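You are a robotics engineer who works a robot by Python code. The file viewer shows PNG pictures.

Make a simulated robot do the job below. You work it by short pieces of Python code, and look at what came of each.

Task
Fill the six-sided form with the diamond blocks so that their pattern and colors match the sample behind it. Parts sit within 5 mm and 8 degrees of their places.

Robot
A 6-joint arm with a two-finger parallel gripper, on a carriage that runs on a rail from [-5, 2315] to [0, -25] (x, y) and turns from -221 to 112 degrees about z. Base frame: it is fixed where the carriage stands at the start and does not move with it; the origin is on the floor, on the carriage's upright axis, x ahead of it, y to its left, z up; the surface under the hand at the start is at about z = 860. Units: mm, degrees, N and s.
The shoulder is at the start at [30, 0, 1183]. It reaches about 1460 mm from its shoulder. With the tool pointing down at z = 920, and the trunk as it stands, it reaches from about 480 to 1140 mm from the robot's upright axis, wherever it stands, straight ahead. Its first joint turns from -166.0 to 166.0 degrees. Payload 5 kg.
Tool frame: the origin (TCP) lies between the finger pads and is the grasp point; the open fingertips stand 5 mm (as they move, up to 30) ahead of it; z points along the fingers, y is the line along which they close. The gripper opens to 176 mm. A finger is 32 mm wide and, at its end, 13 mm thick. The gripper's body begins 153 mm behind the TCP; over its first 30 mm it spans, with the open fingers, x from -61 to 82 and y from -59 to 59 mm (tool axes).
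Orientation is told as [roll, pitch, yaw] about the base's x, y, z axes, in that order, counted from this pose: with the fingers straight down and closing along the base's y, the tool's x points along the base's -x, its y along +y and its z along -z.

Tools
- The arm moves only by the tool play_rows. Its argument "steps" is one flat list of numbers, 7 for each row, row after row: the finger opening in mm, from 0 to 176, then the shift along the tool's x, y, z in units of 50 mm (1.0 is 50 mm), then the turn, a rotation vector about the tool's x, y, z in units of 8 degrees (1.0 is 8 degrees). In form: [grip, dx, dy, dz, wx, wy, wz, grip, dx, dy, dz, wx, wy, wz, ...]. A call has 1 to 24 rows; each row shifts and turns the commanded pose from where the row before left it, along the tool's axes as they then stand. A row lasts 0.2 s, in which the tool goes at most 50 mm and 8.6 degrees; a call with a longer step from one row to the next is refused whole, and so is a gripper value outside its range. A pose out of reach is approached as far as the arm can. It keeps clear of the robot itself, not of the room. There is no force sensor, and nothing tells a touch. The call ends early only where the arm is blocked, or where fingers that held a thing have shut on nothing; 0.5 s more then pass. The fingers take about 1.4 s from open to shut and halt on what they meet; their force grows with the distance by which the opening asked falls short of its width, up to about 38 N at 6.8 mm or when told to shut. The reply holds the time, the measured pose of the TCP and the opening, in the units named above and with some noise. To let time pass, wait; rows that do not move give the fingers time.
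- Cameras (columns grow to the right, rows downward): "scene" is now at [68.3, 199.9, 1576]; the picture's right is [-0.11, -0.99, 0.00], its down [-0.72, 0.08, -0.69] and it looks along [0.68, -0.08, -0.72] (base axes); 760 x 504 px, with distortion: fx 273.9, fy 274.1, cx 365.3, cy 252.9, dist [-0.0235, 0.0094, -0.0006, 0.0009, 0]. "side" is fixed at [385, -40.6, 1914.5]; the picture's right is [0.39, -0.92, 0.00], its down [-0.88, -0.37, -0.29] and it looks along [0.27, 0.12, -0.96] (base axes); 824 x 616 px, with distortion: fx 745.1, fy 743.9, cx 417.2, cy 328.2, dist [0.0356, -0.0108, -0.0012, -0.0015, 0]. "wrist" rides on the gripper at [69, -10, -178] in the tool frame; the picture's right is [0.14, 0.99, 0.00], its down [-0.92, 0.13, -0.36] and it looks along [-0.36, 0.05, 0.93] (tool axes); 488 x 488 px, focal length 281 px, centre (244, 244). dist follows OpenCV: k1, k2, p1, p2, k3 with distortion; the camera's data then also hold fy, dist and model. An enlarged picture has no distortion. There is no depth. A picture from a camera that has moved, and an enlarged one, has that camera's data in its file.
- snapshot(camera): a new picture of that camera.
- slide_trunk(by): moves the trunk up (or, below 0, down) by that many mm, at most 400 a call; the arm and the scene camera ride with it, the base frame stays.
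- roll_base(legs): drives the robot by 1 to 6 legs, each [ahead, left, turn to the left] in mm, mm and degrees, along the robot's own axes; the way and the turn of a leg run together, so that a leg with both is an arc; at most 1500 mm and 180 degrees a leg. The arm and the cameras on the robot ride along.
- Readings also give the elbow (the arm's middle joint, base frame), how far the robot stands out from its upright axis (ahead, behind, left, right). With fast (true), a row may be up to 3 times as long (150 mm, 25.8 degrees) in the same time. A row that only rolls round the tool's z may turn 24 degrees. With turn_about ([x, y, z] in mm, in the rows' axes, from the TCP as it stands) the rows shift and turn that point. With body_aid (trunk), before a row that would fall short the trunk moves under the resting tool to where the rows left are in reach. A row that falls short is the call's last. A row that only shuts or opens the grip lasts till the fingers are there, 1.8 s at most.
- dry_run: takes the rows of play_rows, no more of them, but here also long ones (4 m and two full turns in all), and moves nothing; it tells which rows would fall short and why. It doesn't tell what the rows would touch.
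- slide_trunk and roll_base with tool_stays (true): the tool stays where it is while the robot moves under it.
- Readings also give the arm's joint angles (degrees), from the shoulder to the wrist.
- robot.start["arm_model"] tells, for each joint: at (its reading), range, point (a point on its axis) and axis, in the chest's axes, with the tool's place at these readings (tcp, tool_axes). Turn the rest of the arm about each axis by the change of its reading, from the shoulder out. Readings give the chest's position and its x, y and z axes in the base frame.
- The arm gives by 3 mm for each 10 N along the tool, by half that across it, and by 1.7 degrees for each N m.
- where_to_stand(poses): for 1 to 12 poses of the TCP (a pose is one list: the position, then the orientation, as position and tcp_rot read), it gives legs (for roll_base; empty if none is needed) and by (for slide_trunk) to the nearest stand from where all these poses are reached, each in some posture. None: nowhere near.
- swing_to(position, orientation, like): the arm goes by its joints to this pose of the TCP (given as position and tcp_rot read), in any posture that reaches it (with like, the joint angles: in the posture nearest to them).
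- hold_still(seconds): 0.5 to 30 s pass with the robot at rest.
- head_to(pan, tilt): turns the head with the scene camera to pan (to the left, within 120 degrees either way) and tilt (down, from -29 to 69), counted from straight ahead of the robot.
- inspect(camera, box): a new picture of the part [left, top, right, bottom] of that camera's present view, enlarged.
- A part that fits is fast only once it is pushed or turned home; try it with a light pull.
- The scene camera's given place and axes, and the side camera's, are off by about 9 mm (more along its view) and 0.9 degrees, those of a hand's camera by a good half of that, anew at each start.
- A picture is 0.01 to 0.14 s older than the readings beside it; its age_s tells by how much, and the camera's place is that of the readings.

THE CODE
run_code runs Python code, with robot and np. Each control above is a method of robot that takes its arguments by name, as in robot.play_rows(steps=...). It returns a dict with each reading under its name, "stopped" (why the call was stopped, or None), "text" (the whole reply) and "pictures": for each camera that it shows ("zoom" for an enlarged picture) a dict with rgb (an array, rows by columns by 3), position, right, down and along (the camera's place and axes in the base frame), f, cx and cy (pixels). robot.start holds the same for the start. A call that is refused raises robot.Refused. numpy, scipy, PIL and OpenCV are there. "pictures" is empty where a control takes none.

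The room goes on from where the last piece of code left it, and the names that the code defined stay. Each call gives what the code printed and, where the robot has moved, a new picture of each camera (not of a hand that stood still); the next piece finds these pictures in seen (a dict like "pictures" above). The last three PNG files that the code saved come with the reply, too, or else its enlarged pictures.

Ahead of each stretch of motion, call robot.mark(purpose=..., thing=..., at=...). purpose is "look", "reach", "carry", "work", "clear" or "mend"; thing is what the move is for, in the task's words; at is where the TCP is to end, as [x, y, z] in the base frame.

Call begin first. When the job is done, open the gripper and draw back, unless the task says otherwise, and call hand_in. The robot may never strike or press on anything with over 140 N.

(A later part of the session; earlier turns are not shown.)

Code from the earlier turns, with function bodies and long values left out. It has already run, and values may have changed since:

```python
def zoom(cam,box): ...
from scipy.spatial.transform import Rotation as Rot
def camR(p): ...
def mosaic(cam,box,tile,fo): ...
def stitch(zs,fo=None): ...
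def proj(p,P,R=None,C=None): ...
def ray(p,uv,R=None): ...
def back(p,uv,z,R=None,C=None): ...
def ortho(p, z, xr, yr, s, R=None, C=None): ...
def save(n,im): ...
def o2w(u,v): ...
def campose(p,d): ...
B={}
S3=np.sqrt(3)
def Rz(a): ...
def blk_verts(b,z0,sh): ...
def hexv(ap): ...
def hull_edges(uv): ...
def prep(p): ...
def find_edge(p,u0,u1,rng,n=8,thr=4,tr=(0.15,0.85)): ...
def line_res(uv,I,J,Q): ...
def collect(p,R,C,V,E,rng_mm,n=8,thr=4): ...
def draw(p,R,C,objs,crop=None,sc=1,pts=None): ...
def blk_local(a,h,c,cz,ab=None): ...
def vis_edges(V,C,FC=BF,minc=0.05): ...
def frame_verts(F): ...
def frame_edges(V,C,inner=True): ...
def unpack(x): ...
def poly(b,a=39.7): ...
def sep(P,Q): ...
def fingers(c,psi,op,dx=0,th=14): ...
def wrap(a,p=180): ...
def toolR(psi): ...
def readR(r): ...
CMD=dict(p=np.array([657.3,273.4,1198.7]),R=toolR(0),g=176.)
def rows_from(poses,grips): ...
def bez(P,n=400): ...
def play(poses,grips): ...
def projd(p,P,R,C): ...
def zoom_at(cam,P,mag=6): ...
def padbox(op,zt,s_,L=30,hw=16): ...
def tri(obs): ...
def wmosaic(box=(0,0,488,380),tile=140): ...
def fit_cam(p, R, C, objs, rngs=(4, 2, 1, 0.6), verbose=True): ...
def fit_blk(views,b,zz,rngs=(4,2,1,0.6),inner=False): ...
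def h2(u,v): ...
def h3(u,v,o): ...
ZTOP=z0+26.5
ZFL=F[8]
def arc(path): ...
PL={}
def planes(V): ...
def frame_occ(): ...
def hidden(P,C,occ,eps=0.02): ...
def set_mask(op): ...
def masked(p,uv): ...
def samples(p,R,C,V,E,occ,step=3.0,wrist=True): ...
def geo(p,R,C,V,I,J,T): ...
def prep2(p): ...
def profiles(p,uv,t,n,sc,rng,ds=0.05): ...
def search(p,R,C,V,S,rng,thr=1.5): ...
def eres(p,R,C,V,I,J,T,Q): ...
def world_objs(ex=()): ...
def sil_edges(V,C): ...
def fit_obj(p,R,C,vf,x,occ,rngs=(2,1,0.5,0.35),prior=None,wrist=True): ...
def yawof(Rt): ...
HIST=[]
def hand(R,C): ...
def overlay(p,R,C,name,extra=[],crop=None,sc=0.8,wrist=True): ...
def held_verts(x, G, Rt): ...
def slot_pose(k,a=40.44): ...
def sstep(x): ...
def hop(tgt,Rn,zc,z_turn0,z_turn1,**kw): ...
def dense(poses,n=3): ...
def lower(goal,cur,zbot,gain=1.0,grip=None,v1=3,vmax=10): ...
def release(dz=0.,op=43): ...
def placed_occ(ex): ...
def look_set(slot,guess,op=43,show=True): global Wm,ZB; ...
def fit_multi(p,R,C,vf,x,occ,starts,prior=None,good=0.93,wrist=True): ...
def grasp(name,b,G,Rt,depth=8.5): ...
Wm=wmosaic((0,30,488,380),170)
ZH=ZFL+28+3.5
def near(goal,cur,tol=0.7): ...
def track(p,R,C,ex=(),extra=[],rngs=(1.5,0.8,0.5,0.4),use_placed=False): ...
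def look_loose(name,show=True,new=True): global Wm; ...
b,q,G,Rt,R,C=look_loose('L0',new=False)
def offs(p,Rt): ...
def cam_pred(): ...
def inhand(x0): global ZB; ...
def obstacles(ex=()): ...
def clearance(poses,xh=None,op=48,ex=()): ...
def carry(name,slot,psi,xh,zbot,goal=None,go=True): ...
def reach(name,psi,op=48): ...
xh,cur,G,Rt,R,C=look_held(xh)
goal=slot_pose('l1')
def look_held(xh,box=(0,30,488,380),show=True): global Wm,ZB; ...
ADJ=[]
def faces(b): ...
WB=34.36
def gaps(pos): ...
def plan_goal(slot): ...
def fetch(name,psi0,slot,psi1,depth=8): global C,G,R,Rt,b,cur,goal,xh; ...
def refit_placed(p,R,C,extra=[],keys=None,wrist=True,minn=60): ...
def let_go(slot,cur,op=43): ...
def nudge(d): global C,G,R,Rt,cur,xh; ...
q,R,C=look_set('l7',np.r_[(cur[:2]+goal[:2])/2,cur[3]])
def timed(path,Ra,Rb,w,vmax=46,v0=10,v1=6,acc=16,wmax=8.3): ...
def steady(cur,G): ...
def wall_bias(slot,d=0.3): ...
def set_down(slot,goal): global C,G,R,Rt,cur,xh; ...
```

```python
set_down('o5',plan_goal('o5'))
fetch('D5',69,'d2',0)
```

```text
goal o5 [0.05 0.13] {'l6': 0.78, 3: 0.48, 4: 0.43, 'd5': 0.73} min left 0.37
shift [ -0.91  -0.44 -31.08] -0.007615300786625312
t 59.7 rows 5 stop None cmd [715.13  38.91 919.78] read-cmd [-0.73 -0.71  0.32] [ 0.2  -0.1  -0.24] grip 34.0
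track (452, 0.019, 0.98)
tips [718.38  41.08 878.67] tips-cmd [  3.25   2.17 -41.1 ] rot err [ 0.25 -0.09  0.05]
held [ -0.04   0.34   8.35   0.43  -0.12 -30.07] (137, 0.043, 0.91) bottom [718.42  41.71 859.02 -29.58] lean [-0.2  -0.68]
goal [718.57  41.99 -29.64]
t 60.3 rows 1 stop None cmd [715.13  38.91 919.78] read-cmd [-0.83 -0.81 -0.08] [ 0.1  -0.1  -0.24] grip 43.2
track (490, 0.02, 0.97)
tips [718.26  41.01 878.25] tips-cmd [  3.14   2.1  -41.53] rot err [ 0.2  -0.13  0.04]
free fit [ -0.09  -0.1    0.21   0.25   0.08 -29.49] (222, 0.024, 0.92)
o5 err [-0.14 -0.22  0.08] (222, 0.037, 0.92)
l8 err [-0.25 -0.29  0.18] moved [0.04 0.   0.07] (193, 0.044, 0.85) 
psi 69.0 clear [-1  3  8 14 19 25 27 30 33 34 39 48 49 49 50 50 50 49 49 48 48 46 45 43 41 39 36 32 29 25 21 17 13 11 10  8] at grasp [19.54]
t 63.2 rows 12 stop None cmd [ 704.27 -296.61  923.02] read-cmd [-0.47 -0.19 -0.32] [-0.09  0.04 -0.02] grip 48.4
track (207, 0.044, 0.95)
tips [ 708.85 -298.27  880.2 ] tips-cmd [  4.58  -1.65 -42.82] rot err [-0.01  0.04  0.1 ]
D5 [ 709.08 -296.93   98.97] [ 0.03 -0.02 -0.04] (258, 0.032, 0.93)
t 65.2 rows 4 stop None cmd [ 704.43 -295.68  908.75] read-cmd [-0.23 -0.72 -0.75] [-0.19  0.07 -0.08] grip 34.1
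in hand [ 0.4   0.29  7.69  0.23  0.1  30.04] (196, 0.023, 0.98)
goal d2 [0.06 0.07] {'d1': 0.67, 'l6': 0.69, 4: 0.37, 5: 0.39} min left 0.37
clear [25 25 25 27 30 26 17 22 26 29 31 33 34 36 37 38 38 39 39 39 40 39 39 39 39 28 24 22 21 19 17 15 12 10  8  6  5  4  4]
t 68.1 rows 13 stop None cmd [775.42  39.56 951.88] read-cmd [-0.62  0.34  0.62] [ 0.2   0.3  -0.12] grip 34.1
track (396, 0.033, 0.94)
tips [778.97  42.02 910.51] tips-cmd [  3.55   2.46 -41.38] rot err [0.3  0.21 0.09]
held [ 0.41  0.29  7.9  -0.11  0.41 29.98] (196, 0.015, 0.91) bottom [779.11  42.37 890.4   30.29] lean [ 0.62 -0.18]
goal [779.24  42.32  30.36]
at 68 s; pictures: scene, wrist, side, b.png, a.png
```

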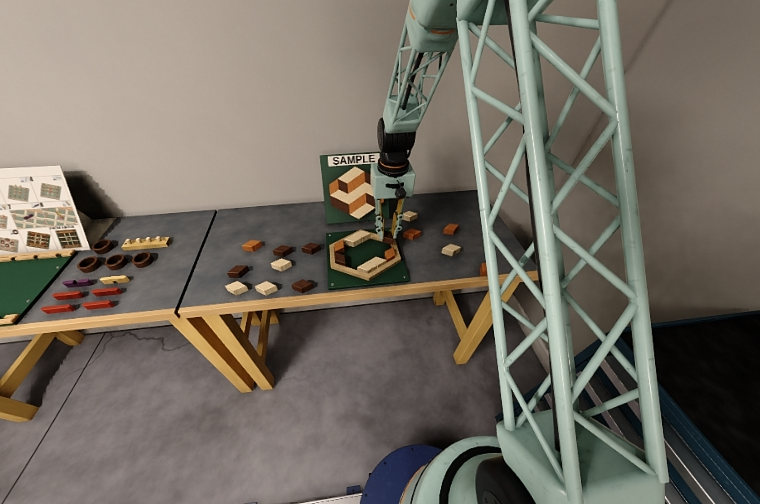

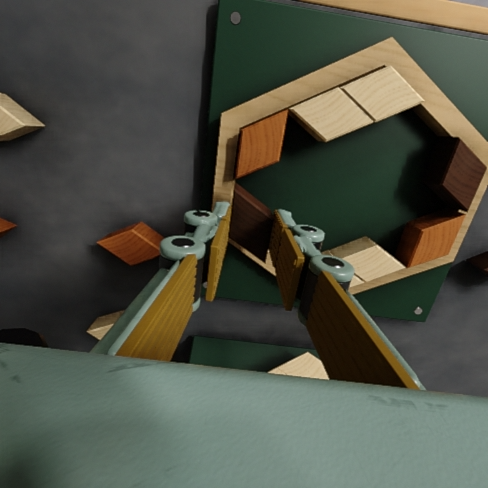

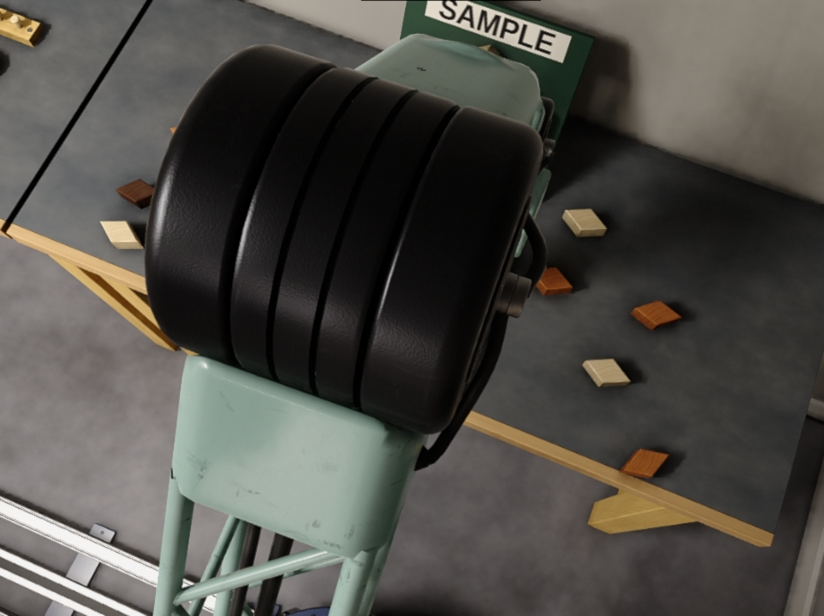

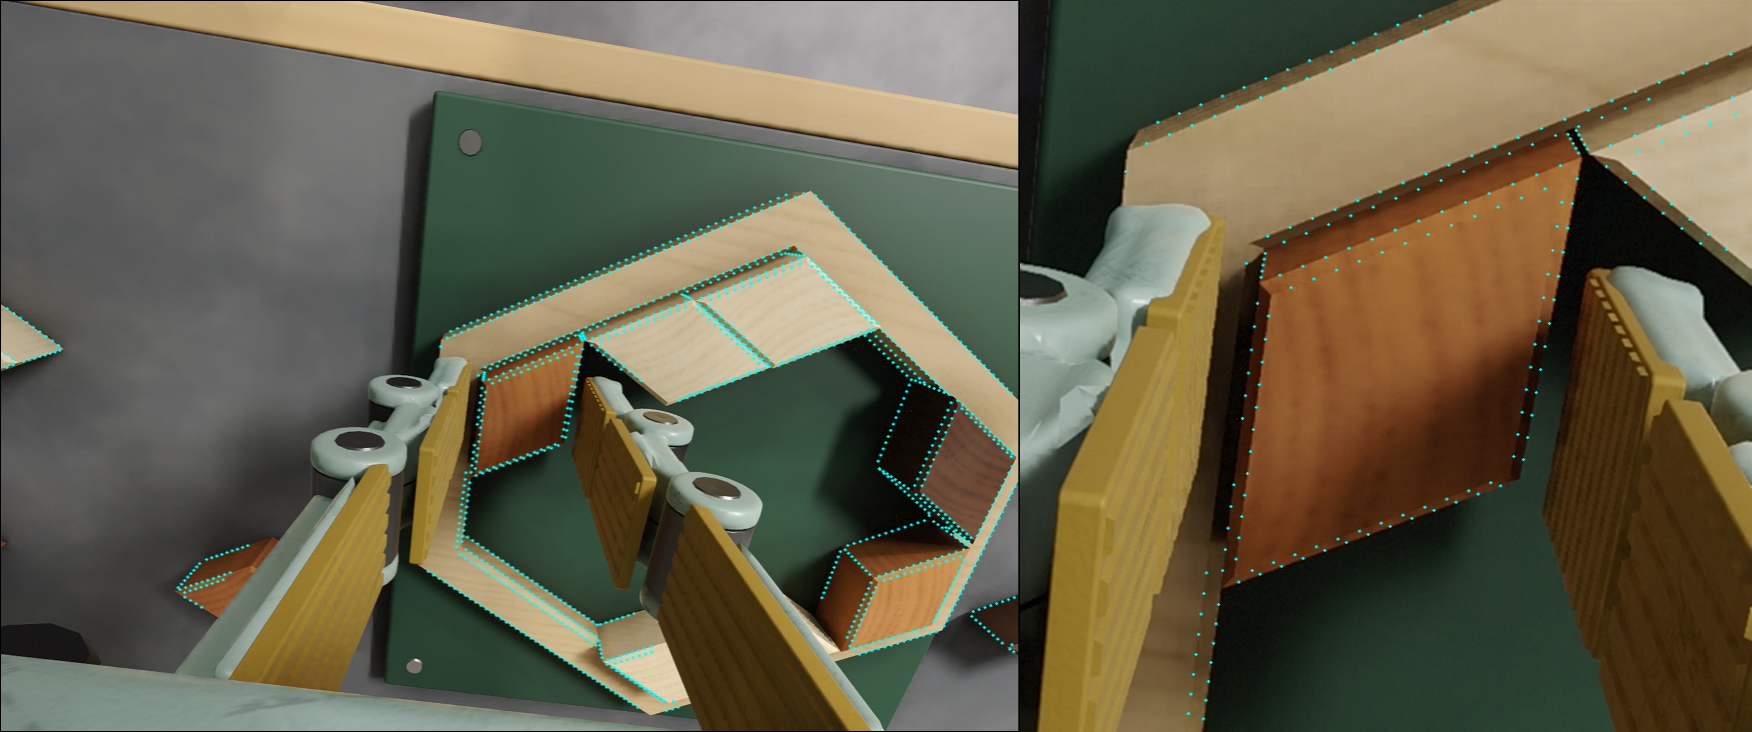

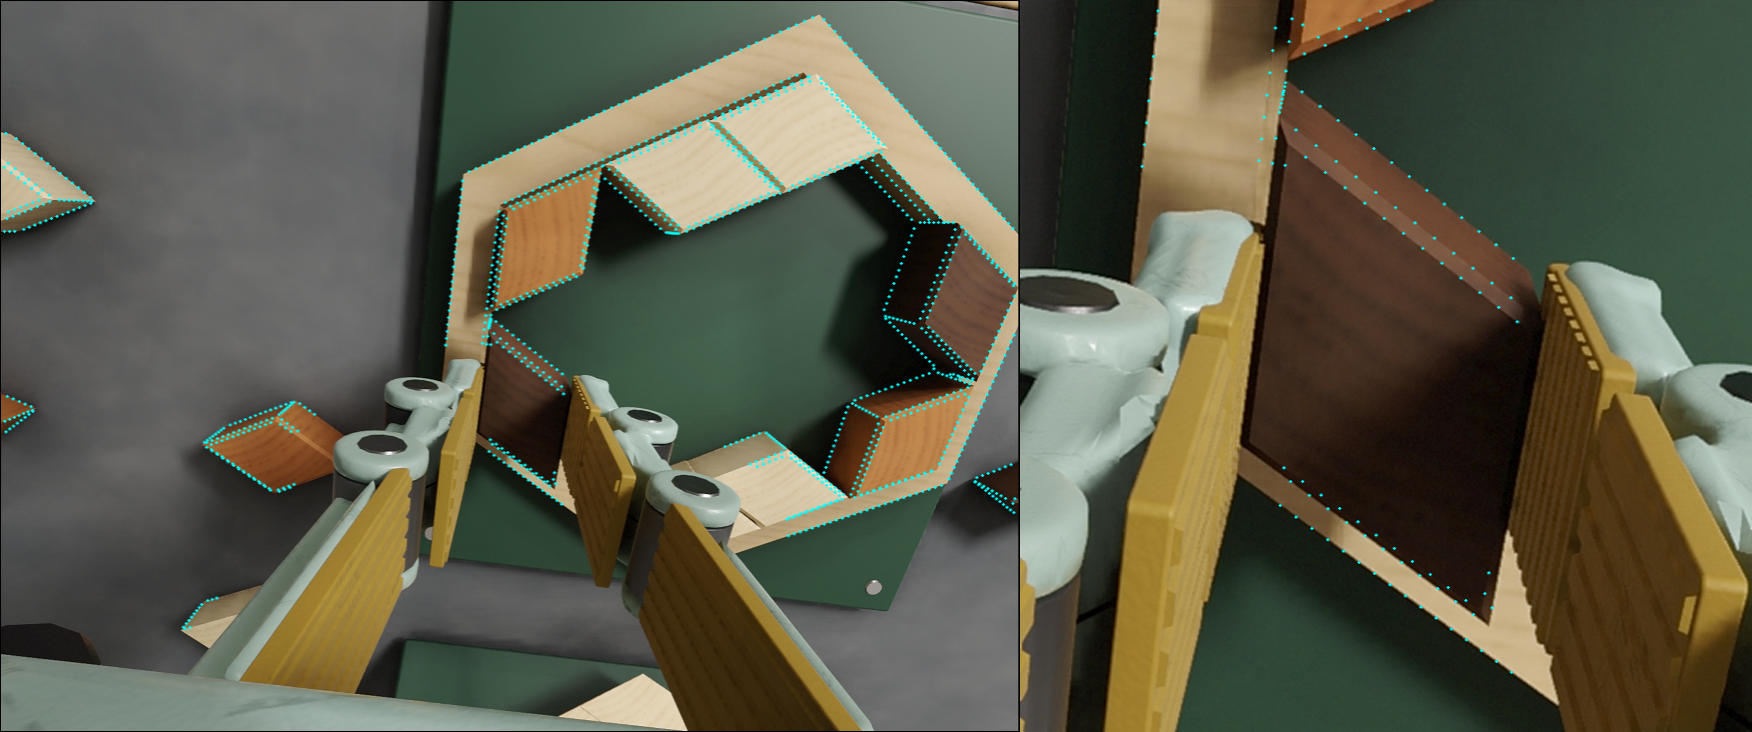

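```python
set_down('d2',plan_goal('d2'))
fetch('D1',-56,'d1',-120)
```

```text
goal d2 [0.06 0.07] {'d1': 0.67, 'l6': 0.69, 4: 0.37, 5: 0.39} min left 0.37
shift [  0.41  -0.46 -31.43] 0.06851195874172333
t 69.5 rows 5 stop None cmd [775.83  39.09 920.46] read-cmd [-0.03 -0.79  0.04] [ 0.2  -0.1  -0.19] grip 34.1
track (321, 0.027, 0.96)
tips [779.15  41.38 879.23] tips-cmd [  3.31   2.29 -41.23] rot err [ 0.32 -0.04  0.05]
held [ 0.51  0.3   7.55  0.5  -0.01 29.99] (191, 0.024, 0.93) bottom [779.67  42.04 858.78  30.33] lean [-0.05 -0.82]
goal [779.24  42.32  30.36]
t 70.3 rows 1 stop None cmd [775.83  39.09 920.46] read-cmd [-0.23 -1.99  1.54] [-0.1   0.1  -0.09] grip 43.0
track (330, 0.027, 0.96)
tips [779.6   39.88 879.2 ] tips-cmd [  3.77   0.78 -41.26] rot err [-0.02 -0.03  0.07]
free fit [-0.03 -0.16 -0.37  0.21  0.06 30.39] (251, 0.021, 0.93)
d2 err [ 0.34 -0.38  0.02] (251, 0.02, 0.92)
o5 err [-0.16 -0.2   0.1 ] moved [-0.01  0.02  0.02] (200, 0.054, 1.0) 
psi -56.3 clear [ 0  3  8 14 19 25 28 31 33 35 36 37 37 37 37 37 36 36 34 33 31 29 26 28 32 28 24 20 16 12 11  9  8] at grasp [33.95]
t 73.0 rows 11 stop None cmd [797.83 315.54 924.  ] read-cmd [ 0.07  0.76 -0.7 ] [ 0.03 -0.22 -0.01] grip 48.2
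track (326, 0.059, 0.9)
tips [799.57 321.39 881.13] tips-cmd [  1.74   5.85 -42.87] rot err [ 0.   -0.24 -0.  ]
D1 [800.42 321.07  94.23] [ 0.06 -0.11  0.52] (258, 0.029, 0.9)
t 75.1 rows 4 stop None cmd [798.42 315.32 908.8 ] read-cmd [ 0.48 -0.52  0.4 ] [-0.03 -0.14 -0.34] grip 34.1
in hand [ -0.91   0.33   7.28  -0.22   0.22 -29.86] (175, 0.02, 1.0)
goal d1 [-0.13 -0.29] {'o2': 0.76, 'l5': 0.68, 'd2': 0.76, 5: 0.38} min left 0.38
clear [25 25 25 27 16 15 20 20 15 17 20 22 23 24 26 26 27 27 27 27 27 27 26 25 24 22 21 18 15 13 10  8  6  5  4  4]
t 77.9 rows 12 stop None cmd [794.58  72.46 953.05] read-cmd [0.52 0.04 0.25] [ 0.01  0.22 -0.13] grip 34.1
track (348, 0.036, 0.96)
tips [799.16  76.36 911.75] tips-cmd [  4.58   3.9  -41.31] rot err [-0.06  0.13  0.16]
held [ -0.93   0.3    7.41  -0.34   0.28 -29.87] (175, 0.012, 0.95) bottom [ 799.76   77.19  891.15 -149.59] lean [ 0.28 -0.35]
goal [799.05  77.11  30.36]
at 78 s; pictures: scene, wrist, side, b.png, a.png
```

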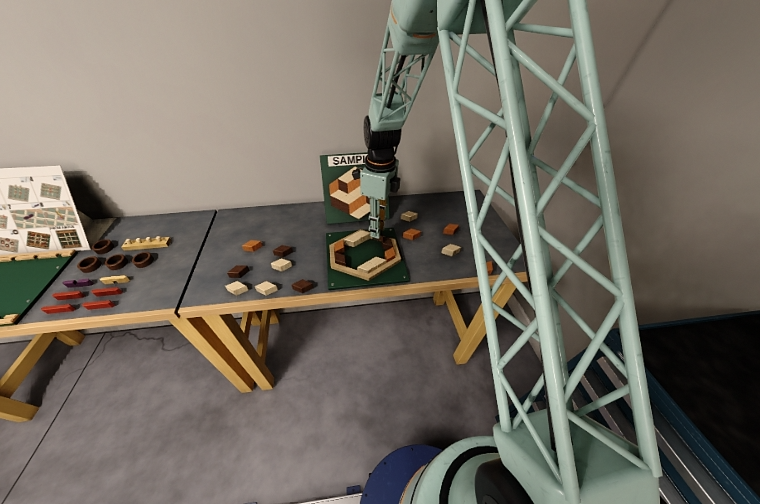

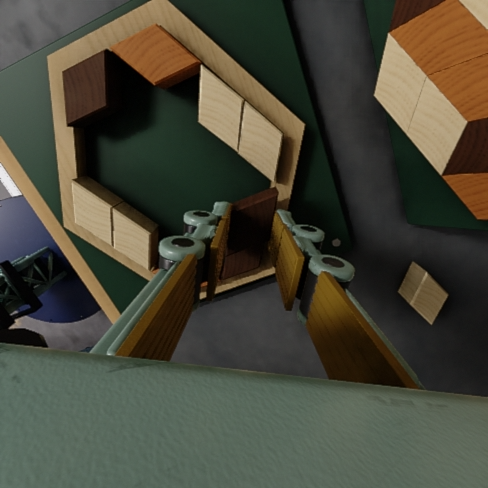

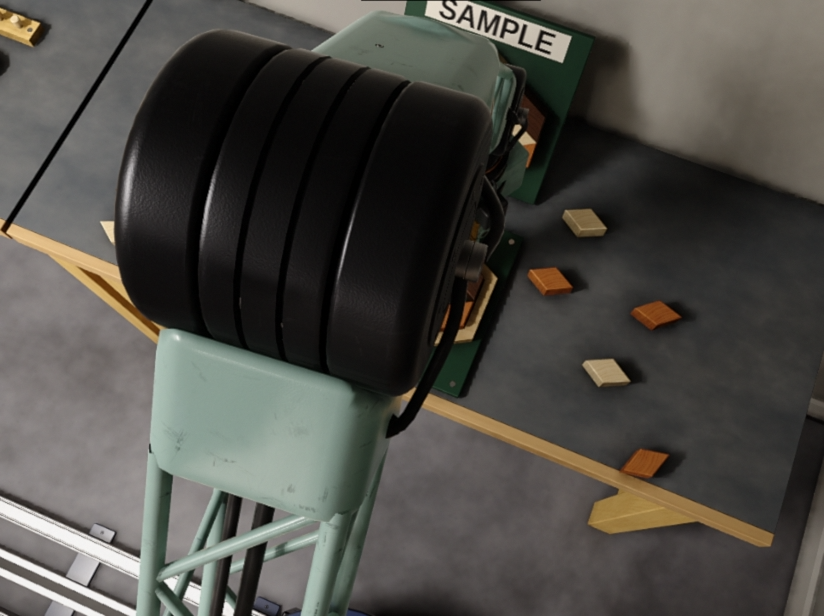

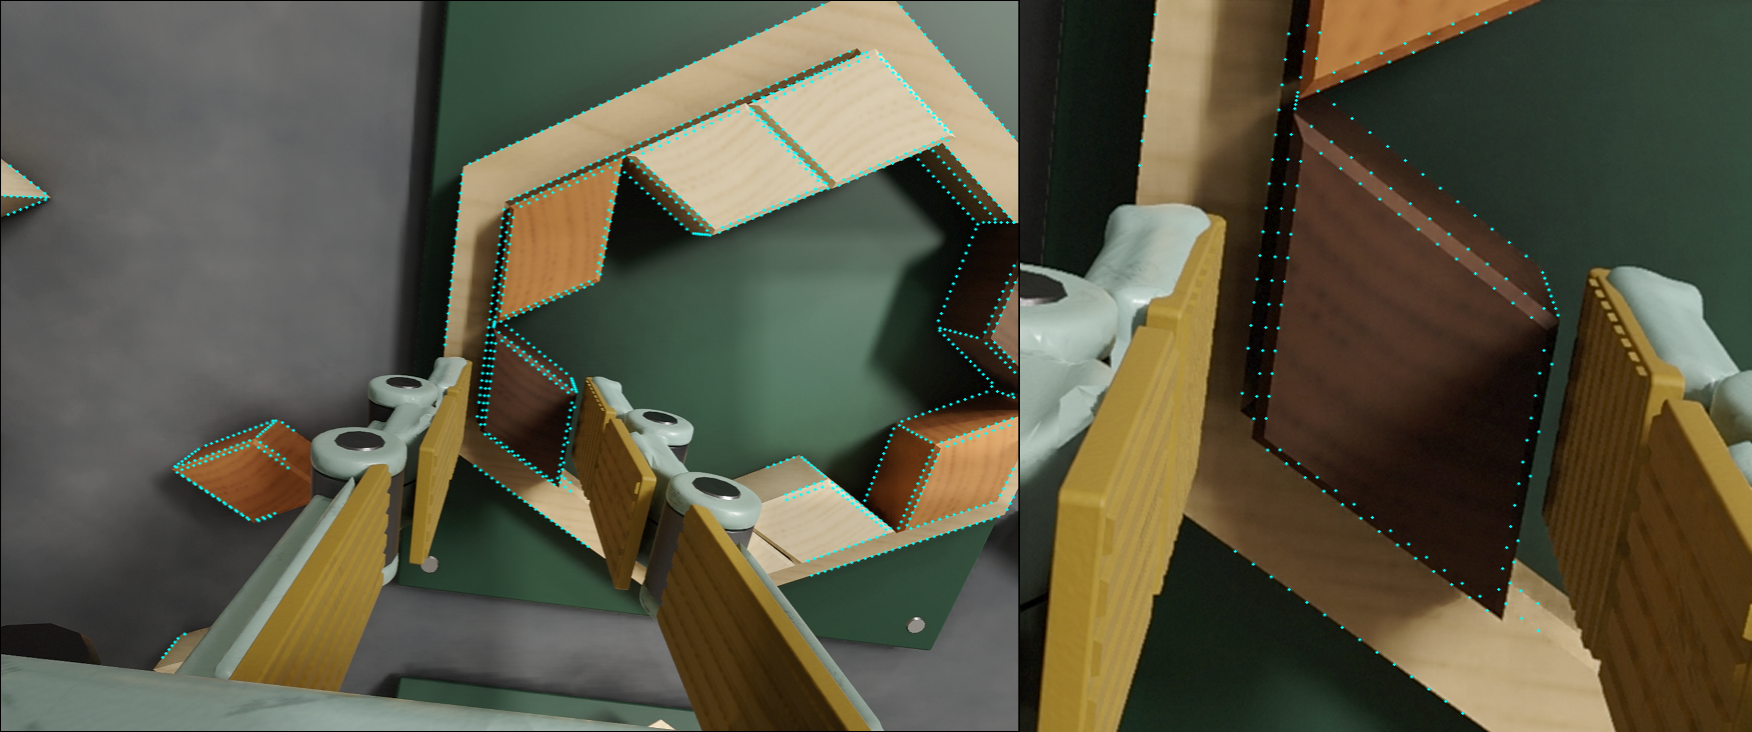

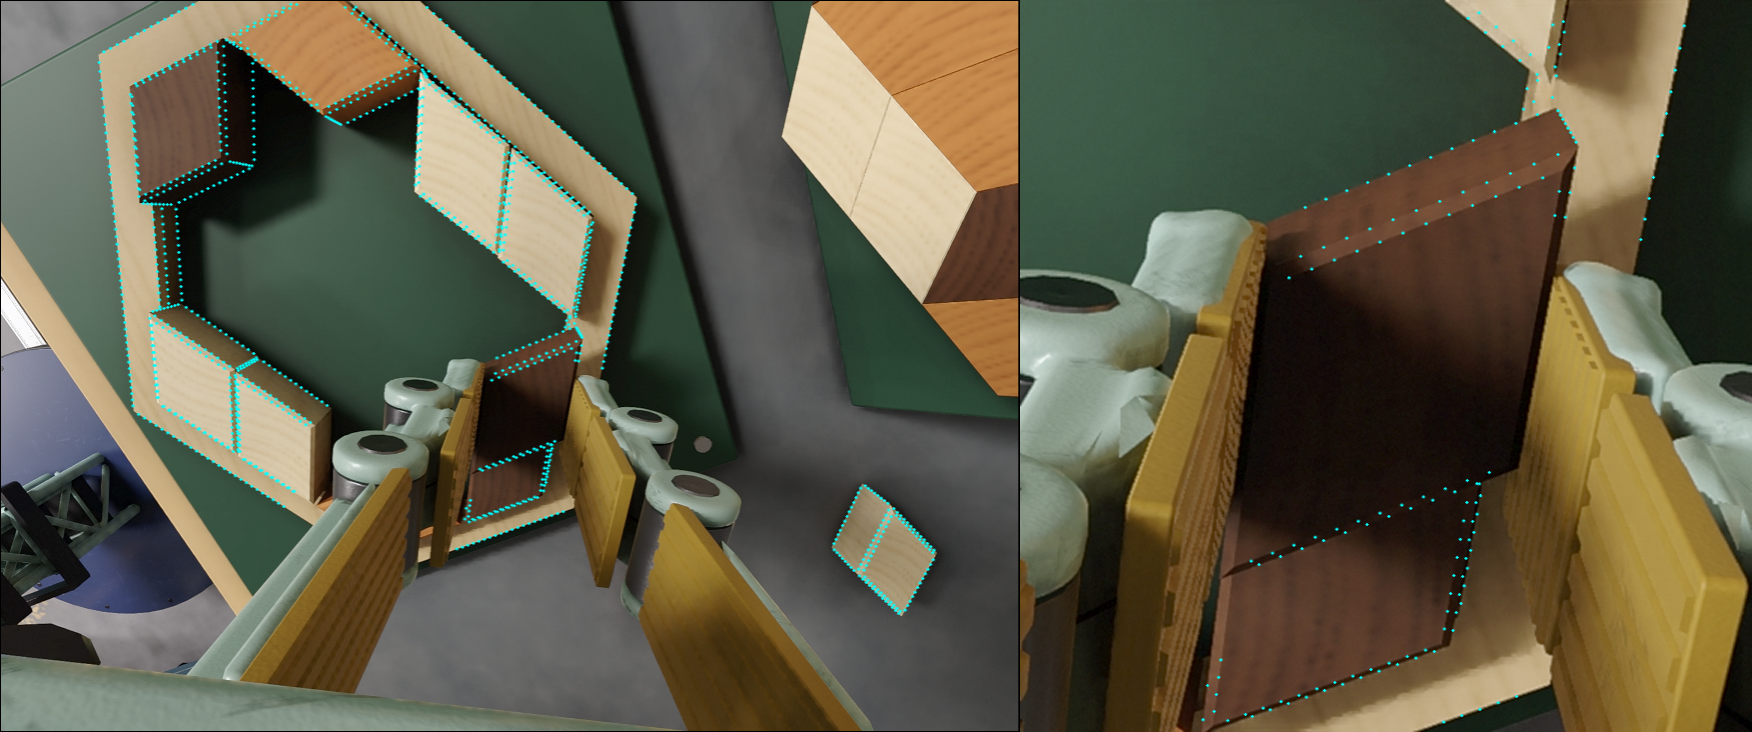

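```python
set_down('d1',plan_goal('d1'))
fetch('D4',-63,'d4',-120)
```

```text
goal d1 [-0.13 -0.29] {'o2': 0.76, 'l5': 0.68, 'd2': 0.76, 5: 0.38} min left 0.38
shift [ -0.28  -0.23 -31.92] -0.04862346595308509
t 79.3 rows 5 stop None cmd [794.3   72.23 921.13] read-cmd [ 0.   -0.33 -0.43] [ 0.04 -0.14  0.12] grip 34.1
track (338, 0.034, 0.97)
tips [798.45  75.61 878.91] tips-cmd [  4.15   3.38 -42.22] rot err [-0.03 -0.16  0.21]
held [ -0.87   0.35   7.03  -0.48   0.17 -29.93] (142, 0.016, 1.0) bottom [ 799.08   76.38  857.94 -149.65] lean [ 0.17 -0.36]
goal [799.05  77.11  30.36]
t 80.1 rows 1 stop None cmd [794.3   72.23 921.13] read-cmd [ 0.   -0.33 -0.43] [ 0.04 -0.14  0.12] grip 43.1
track (363, 0.032, 0.96)
tips [798.48  75.58 878.92] tips-cmd [  4.19   3.34 -42.21] rot err [-0.02 -0.18  0.21]
free fit [   0.06   -0.13   -0.52    0.18    0.06 -149.66] (226, 0.018, 0.97)
d1 err [ 0.01 -1.02  0.05] (252, 0.046, 0.93)
l0 err [0.57 0.08 0.03] moved [-0.06  0.02 -0.11] (200, 0.06, 1.0) 
d2 err [-0.15 -0.48  0.04] moved [-0.49 -0.1   0.02] (215, 0.059, 0.79) 
psi -63.1 clear [-1  4  9 15 20 26 28 31 33 34 35 36 37 37 37 36 36 35 34 35 44 41 39 37 33 29 25 21 17 13 11 10  8] at grasp [56.29]
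t 82.8 rows 11 stop None cmd [627.24 341.89 924.13] read-cmd [ 0.66 -2.19  0.47] [-0.22 -0.   -0.17] grip 48.6
track (411, 0.053, 0.94)
tips [628.36 345.52 883.1 ] tips-cmd [  1.11   3.62 -41.03] rot err [-0.37  0.11 -0.05]
D4 [628.4  347.19  86.97] [0.02 0.02 0.1 ] (258, 0.03, 0.91)
t 84.6 rows 4 stop None cmd [627.27 343.06 906.97] read-cmd [-0.37  0.44  0.33] [0.27 0.14 0.18] grip 34.1
in hand [  1.06   0.33   9.27  -0.    -0.3  -29.76] (168, 0.019, 0.99)
goal d4 [0.26 0.32] {'d3': 0.79, 2: 0.47, 'o3': 0.79, 'l3': 0.77} min left 0.47
clear [26 26 27 30 34 38 99 99 83 53 52 44 38 39 37 30 27 27 27 27 26 25 23 22 19 16 13 10  8  6  5  4  4]
t 87.1 rows 11 stop None cmd [694.99 179.2  950.45] read-cmd [-0.09  0.3   0.85] [-0.04  0.14 -0.22] grip 34.1
track (298, 0.026, 0.97)
tips [697.96 183.41 908.99] tips-cmd [  2.97   4.21 -41.46] rot err [-0.1  -0.01 -0.1 ]
held [  0.99   0.29   9.53   0.13  -0.08 -29.75] (167, 0.015, 0.93) bottom [ 697.75  182.31  890.52 -149.82] lean [-0.08  0.24]
goal [697.67 182.15  30.36]
at 87 s; pictures: scene, wrist, side, b.png, a.png
```

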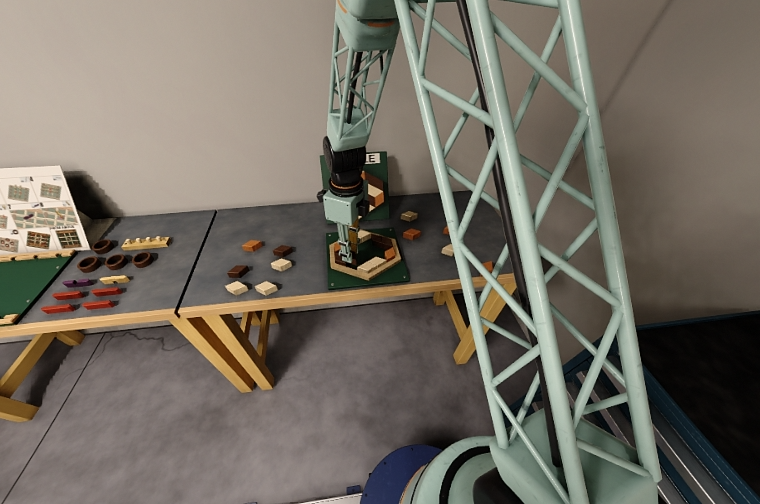

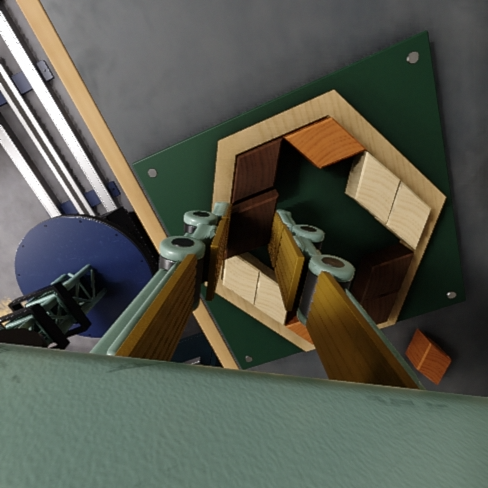

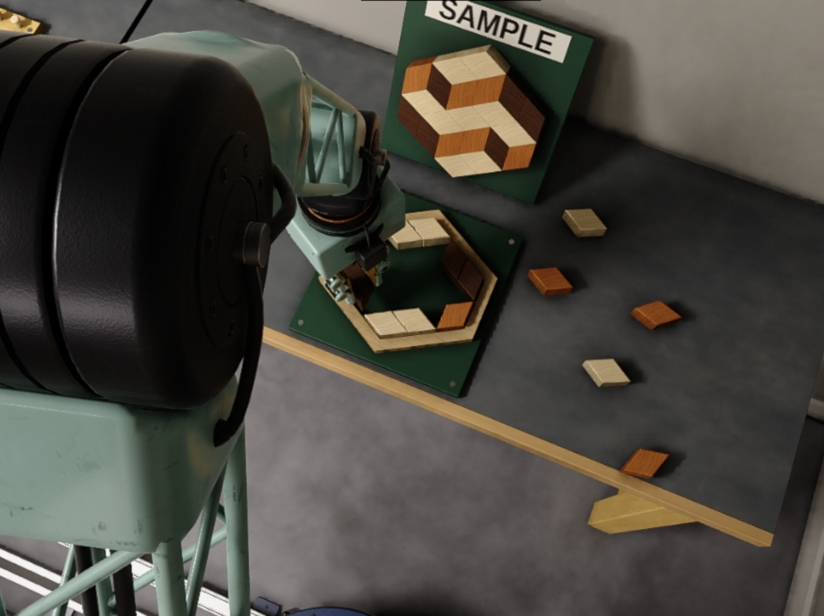

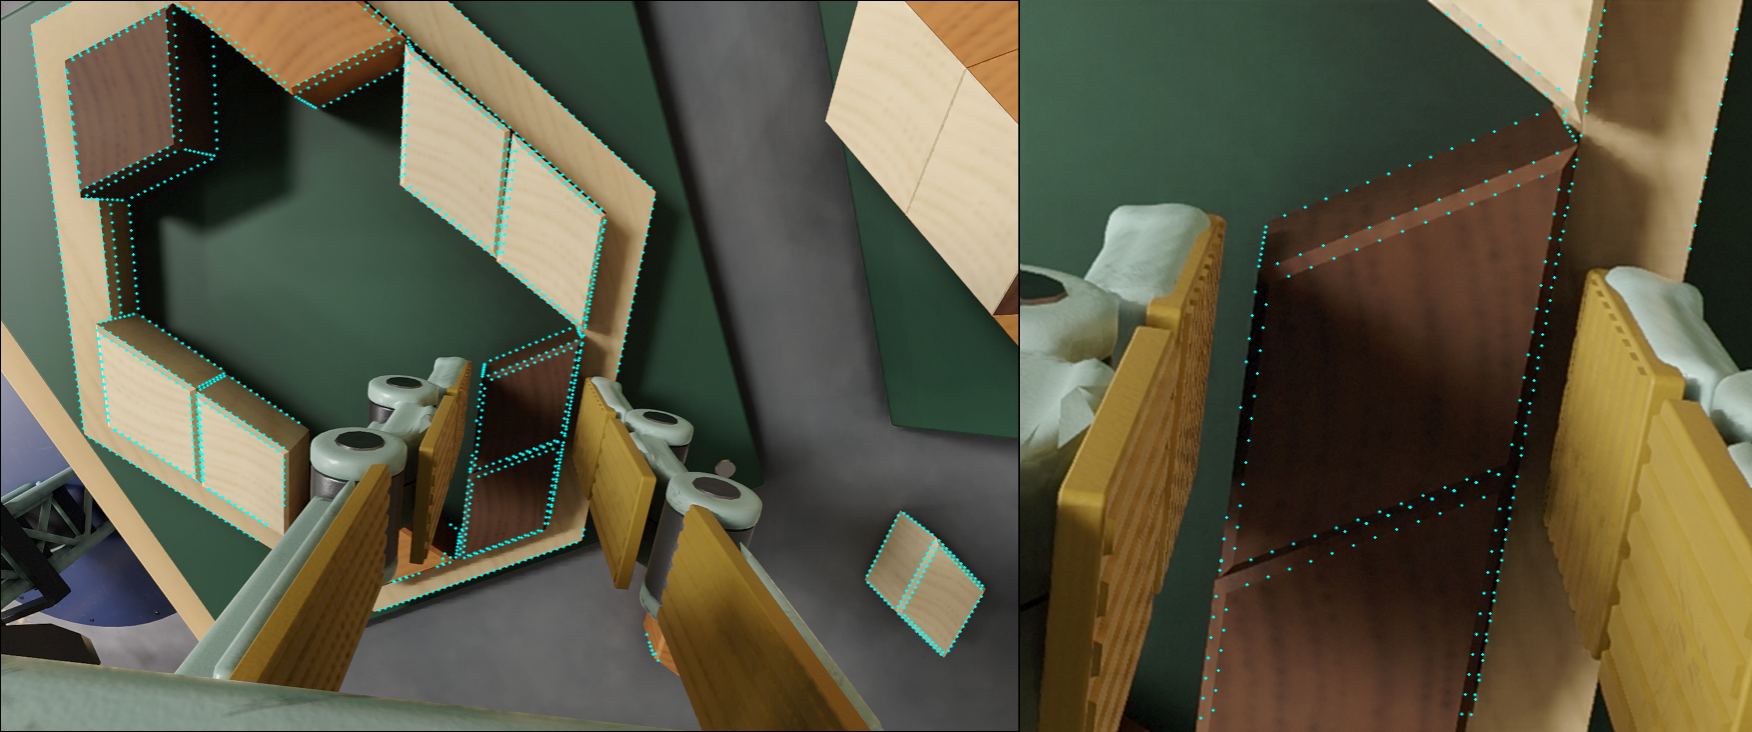

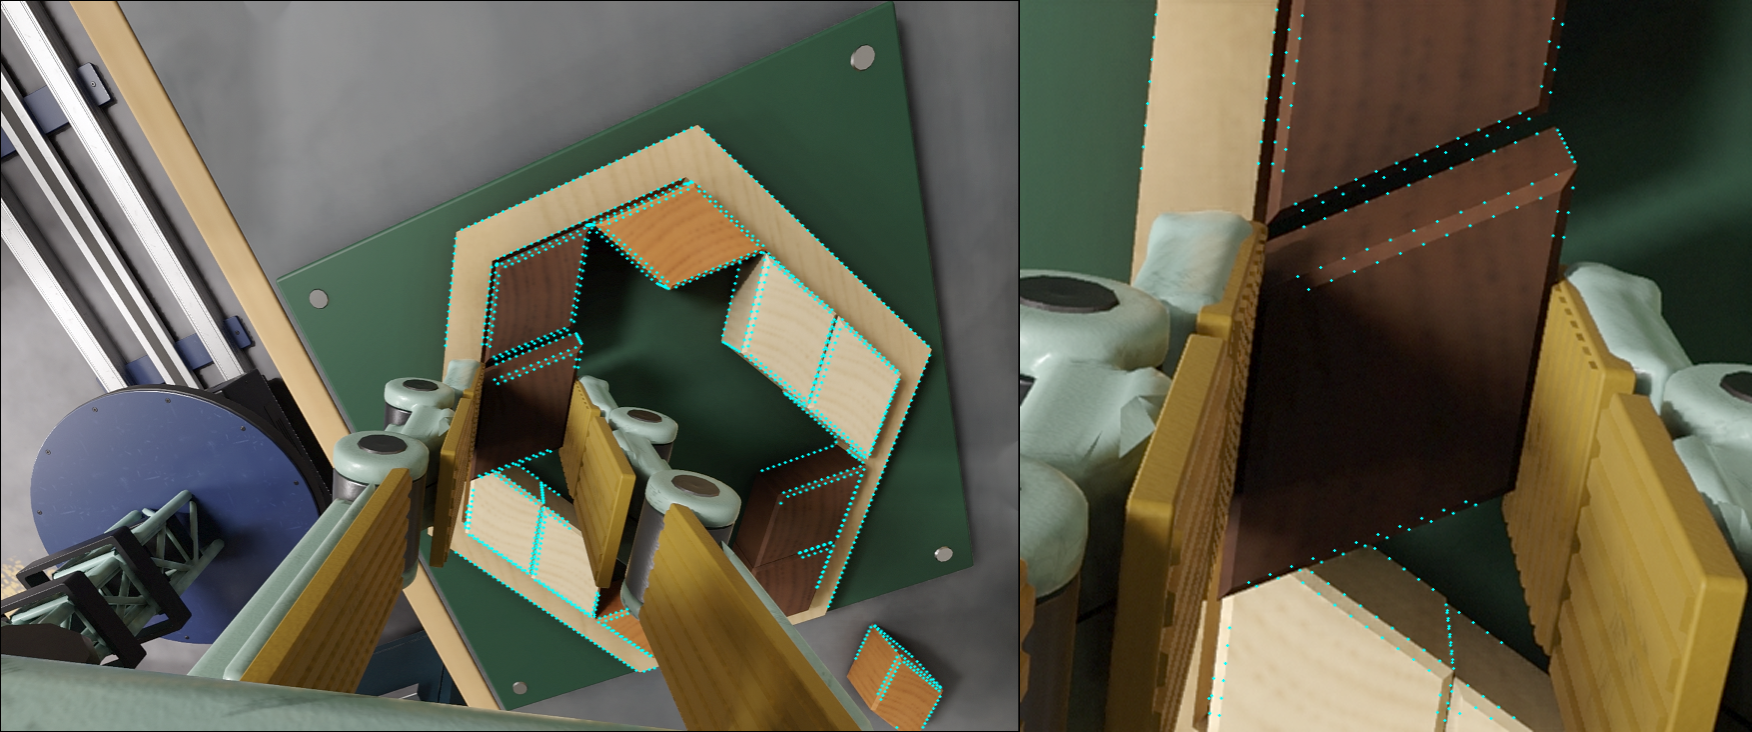

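```python
def pack_goal(slot,g1=0.25,quiet=False):
    s=slot_pose(slot); m,n=faces(s); A=[];y=[];info={}
    for i in (0,1):
        lim=[]
        for f in (i,i+2):
            nb=[j if k==slot else k for k,j,nn in ADJ if slot in(k,j) and (nn if k==slot else -nn)@n[f]>0.9][0]
            if nb in PL:
                d=np.sort((poly(PL[nb],WB/(S3/2))-s[:2])@n[f])[:2]-WB/2; lim.append(0.75*d[0]+0.25*d[1]); info[nb]=d.round(2)
            else: lim.append(None)
        a_,b_=lim; A.append(n[i])
        y.append((a_-b_)/2 if None not in lim else a_-g1 if a_ is not None else g1-b_ if b_ is not None else 0)
    d=np.linalg.solve(A,y)
    if not quiet: print('pack',slot,d,info)
    return s+np.r_[d,0]
def grasp(name,b,G,Rt,depth=8.5):
    B[name]=b.copy(); psi=yawof(Rt); o=min((-30,30),key=lambda o:abs(wrap(b[2]+o-psi)))
    Gs=G+(offs(CMD['p'],CMD['R'])-(G-CMD['p']))*[0.45,0.45,0.7]
    d=np.array([b[0],b[1],ZTOP-depth])-Gs; assert np.linalg.norm(d[:2])<7
    p0=CMD['p']; tgt=p0+d; Rn=Rz(wrap(b[2]+o-psi))@CMD['R']
    path=bez([p0,[tgt[0],tgt[1],p0[2]-3],tgt]); poses=timed(path,CMD['R'],Rn,np.minimum(1,arc(path)*2),v0=5,v1=6)
    r=play(poses+[poses[-1]],[CMD['g']]*len(poses)+[30])
    assert 32<r['grip_width']<36
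    return inhand([0,0.3,depth+0.5,-0.2,0.3,-o+0.3])
def fetch(name,psi0,slot,psi1,depth=6.5):
    global xh,cur,G,Rt,R,C,goal,b
    reach(name,psi0)
    b,q,G,Rt,R,C=look_loose(name); assert q[2]>0.8 and np.linalg.norm((b-B[name])[:2])<1.5
    xh=grasp(name,b,G,Rt,depth)
    goal=pack_goal(slot,1.0)
    carry(name,slot,psi1,xh,ZH,goal)
    xh,cur,G,Rt,R,C=look_held(xh); print('goal',goal)
    refit_placed(Wm,R,C,[held_verts(xh,G,Rt)],minn=100)
set_down('d4',plan_goal('d4'))
fetch('L1',-59,'l2',-60)
```

```text
goal d4 [0.26 0.32] {'d3': 0.79, 2: 0.47, 'o3': 0.79, 'l3': 0.77} min left 0.47
shift [ -0.31   0.03 -31.54] 0.18775442952369303
t 88.6 rows 5 stop None cmd [694.68 179.24 918.91] read-cmd [-0.28 -0.44  1.19] [-0.04  0.14  0.09] grip 34.1
track (284, 0.019, 0.92)
tips [697.86 183.51 877.88] tips-cmd [  3.18   4.27 -41.03] rot err [-0.13 -0.07  0.23]
held [  1.06   0.33   9.18   0.28  -0.61 -29.78] (126, 0.045, 0.97) bottom [ 697.62  182.05  859.07 -149.34] lean [-0.02  0.8 ]
goal [697.67 182.15  30.36]
t 89.3 rows 1 stop None cmd [694.68 179.24 918.91] read-cmd [-0.08 -0.44  0.79] [-0.04  0.14  0.09] grip 43.2
track (308, 0.023, 0.92)
tips [698.01 183.55 877.46] tips-cmd [  3.33   4.32 -41.45] rot err [-0.13 -0.08  0.23]
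free fit [  -0.03    0.17   -0.42   -0.05   -0.13 -149.38] (201, 0.029, 0.91)
d4 err [0.21 0.52 0.25] (201, 0.036, 0.91)
d3 err [0.3  0.19 0.39] moved [ 0.4  -0.27  0.44] (200, 0.048, 0.95) 
l7 err [ 0.17 -0.16  0.48] moved [ 0.01 -0.06  0.07] (240, 0.045, 0.81) 
psi -59.3 clear [-1  1  6 13 19 25 28 31 33 34 35 36 37 42 51 51 49 48 47 46 44 42 39 37 32 28 24 20 16 12 11  9  8] at grasp [9.43]
t 91.8 rows 11 stop None cmd [730.09 418.03 923.74] read-cmd [ 3.51 -2.23  0.86] [-0.24  0.21  0.18] grip 47.8
track (295, 0.06, 0.89)
tips [734.88 422.87 881.75] tips-cmd [  4.79   4.83 -41.99] rot err [-0.31 -0.06  0.3 ]
L1 [731.63 423.98  90.78] [-0.07 -0.05  0.06] (258, 0.049, 1.0)
t 93.2 rows 4 stop None cmd [727.98 418.75 909.32] read-cmd [ 2.32 -2.35  0.48] [-0.1   0.17  0.23] grip 34.4
in hand [ -0.75   0.2    7.37   0.22   0.17 -29.18] (176, 0.025, 0.99)
pack l2 [ 0.33 -0.45] {'d3': array([0.42, 0.7 ]), 'o0': array([1.03, 1.14])}
clear [14 14 14 18 27 30 36 42 48 54 56 41 40 30 27 27 26 26 24 23 21 18 16 13 11  8  6  5  4  4]
t 95.7 rows 10 stop None cmd [745.47 194.33 952.14] read-cmd [-0.57 -1.83  0.36] [-0.1   0.17 -0.25] grip 34.4
track (333, 0.03, 0.92)
tips [748.21 197.42 910.41] tips-cmd [  2.75   3.09 -41.73] rot err [-0.11 -0.01 -0.05]
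held [ -0.78   0.23   7.51   0.16   0.29 -29.19] (175, 0.02, 1.0) bottom [748.04 198.34 889.92 -89.8 ] lean [-0.01 -0.21]
goal [748.18 199.2   90.36]
d3 err [0.22 0.17 0.43] moved [-0.08 -0.02  0.04] (194, 0.047, 0.98) 
o0 err [0.31 0.06 0.01] moved [-0.15 -0.05 -0.15] (56, 0.055, 0.98) skip
l1 err [ 0.84 -0.87  1.33] moved [ 0.59 -0.9  -0.47] (87, 0.088, 0.66) skip
l0 err [ 0.56 -0.12  0.11] moved [-0.01 -0.19  0.08] (133, 0.035, 0.93) 
l7 err [ 0.14 -0.12  0.46] moved [-0.03  0.03 -0.03] (221, 0.056, 0.95) 
l8 err [-0.34 -0.35  0.11] moved [-0.09 -0.06 -0.07] (110, 0.051, 0.75) 
o5 err [-0.21 -0.24  0.13] moved [-0.05 -0.03  0.03] (19, 0.009, 0.79) skip
d2 err [ 0.22 -0.67 -0.51] moved [ 0.36 -0.18 -0.55] (114, 0.074, 0.64) skip
d1 err [-0.06 -1.09 -0.05] moved [-0.07 -0.07 -0.11] (242, 0.049, 0.75) 
d4 err [0.21 0.55 0.11] moved [-0.01  0.02 -0.14] (141, 0.047, 0.84)
at 96 s; pictures: scene, wrist, side, b.png, a.png
```

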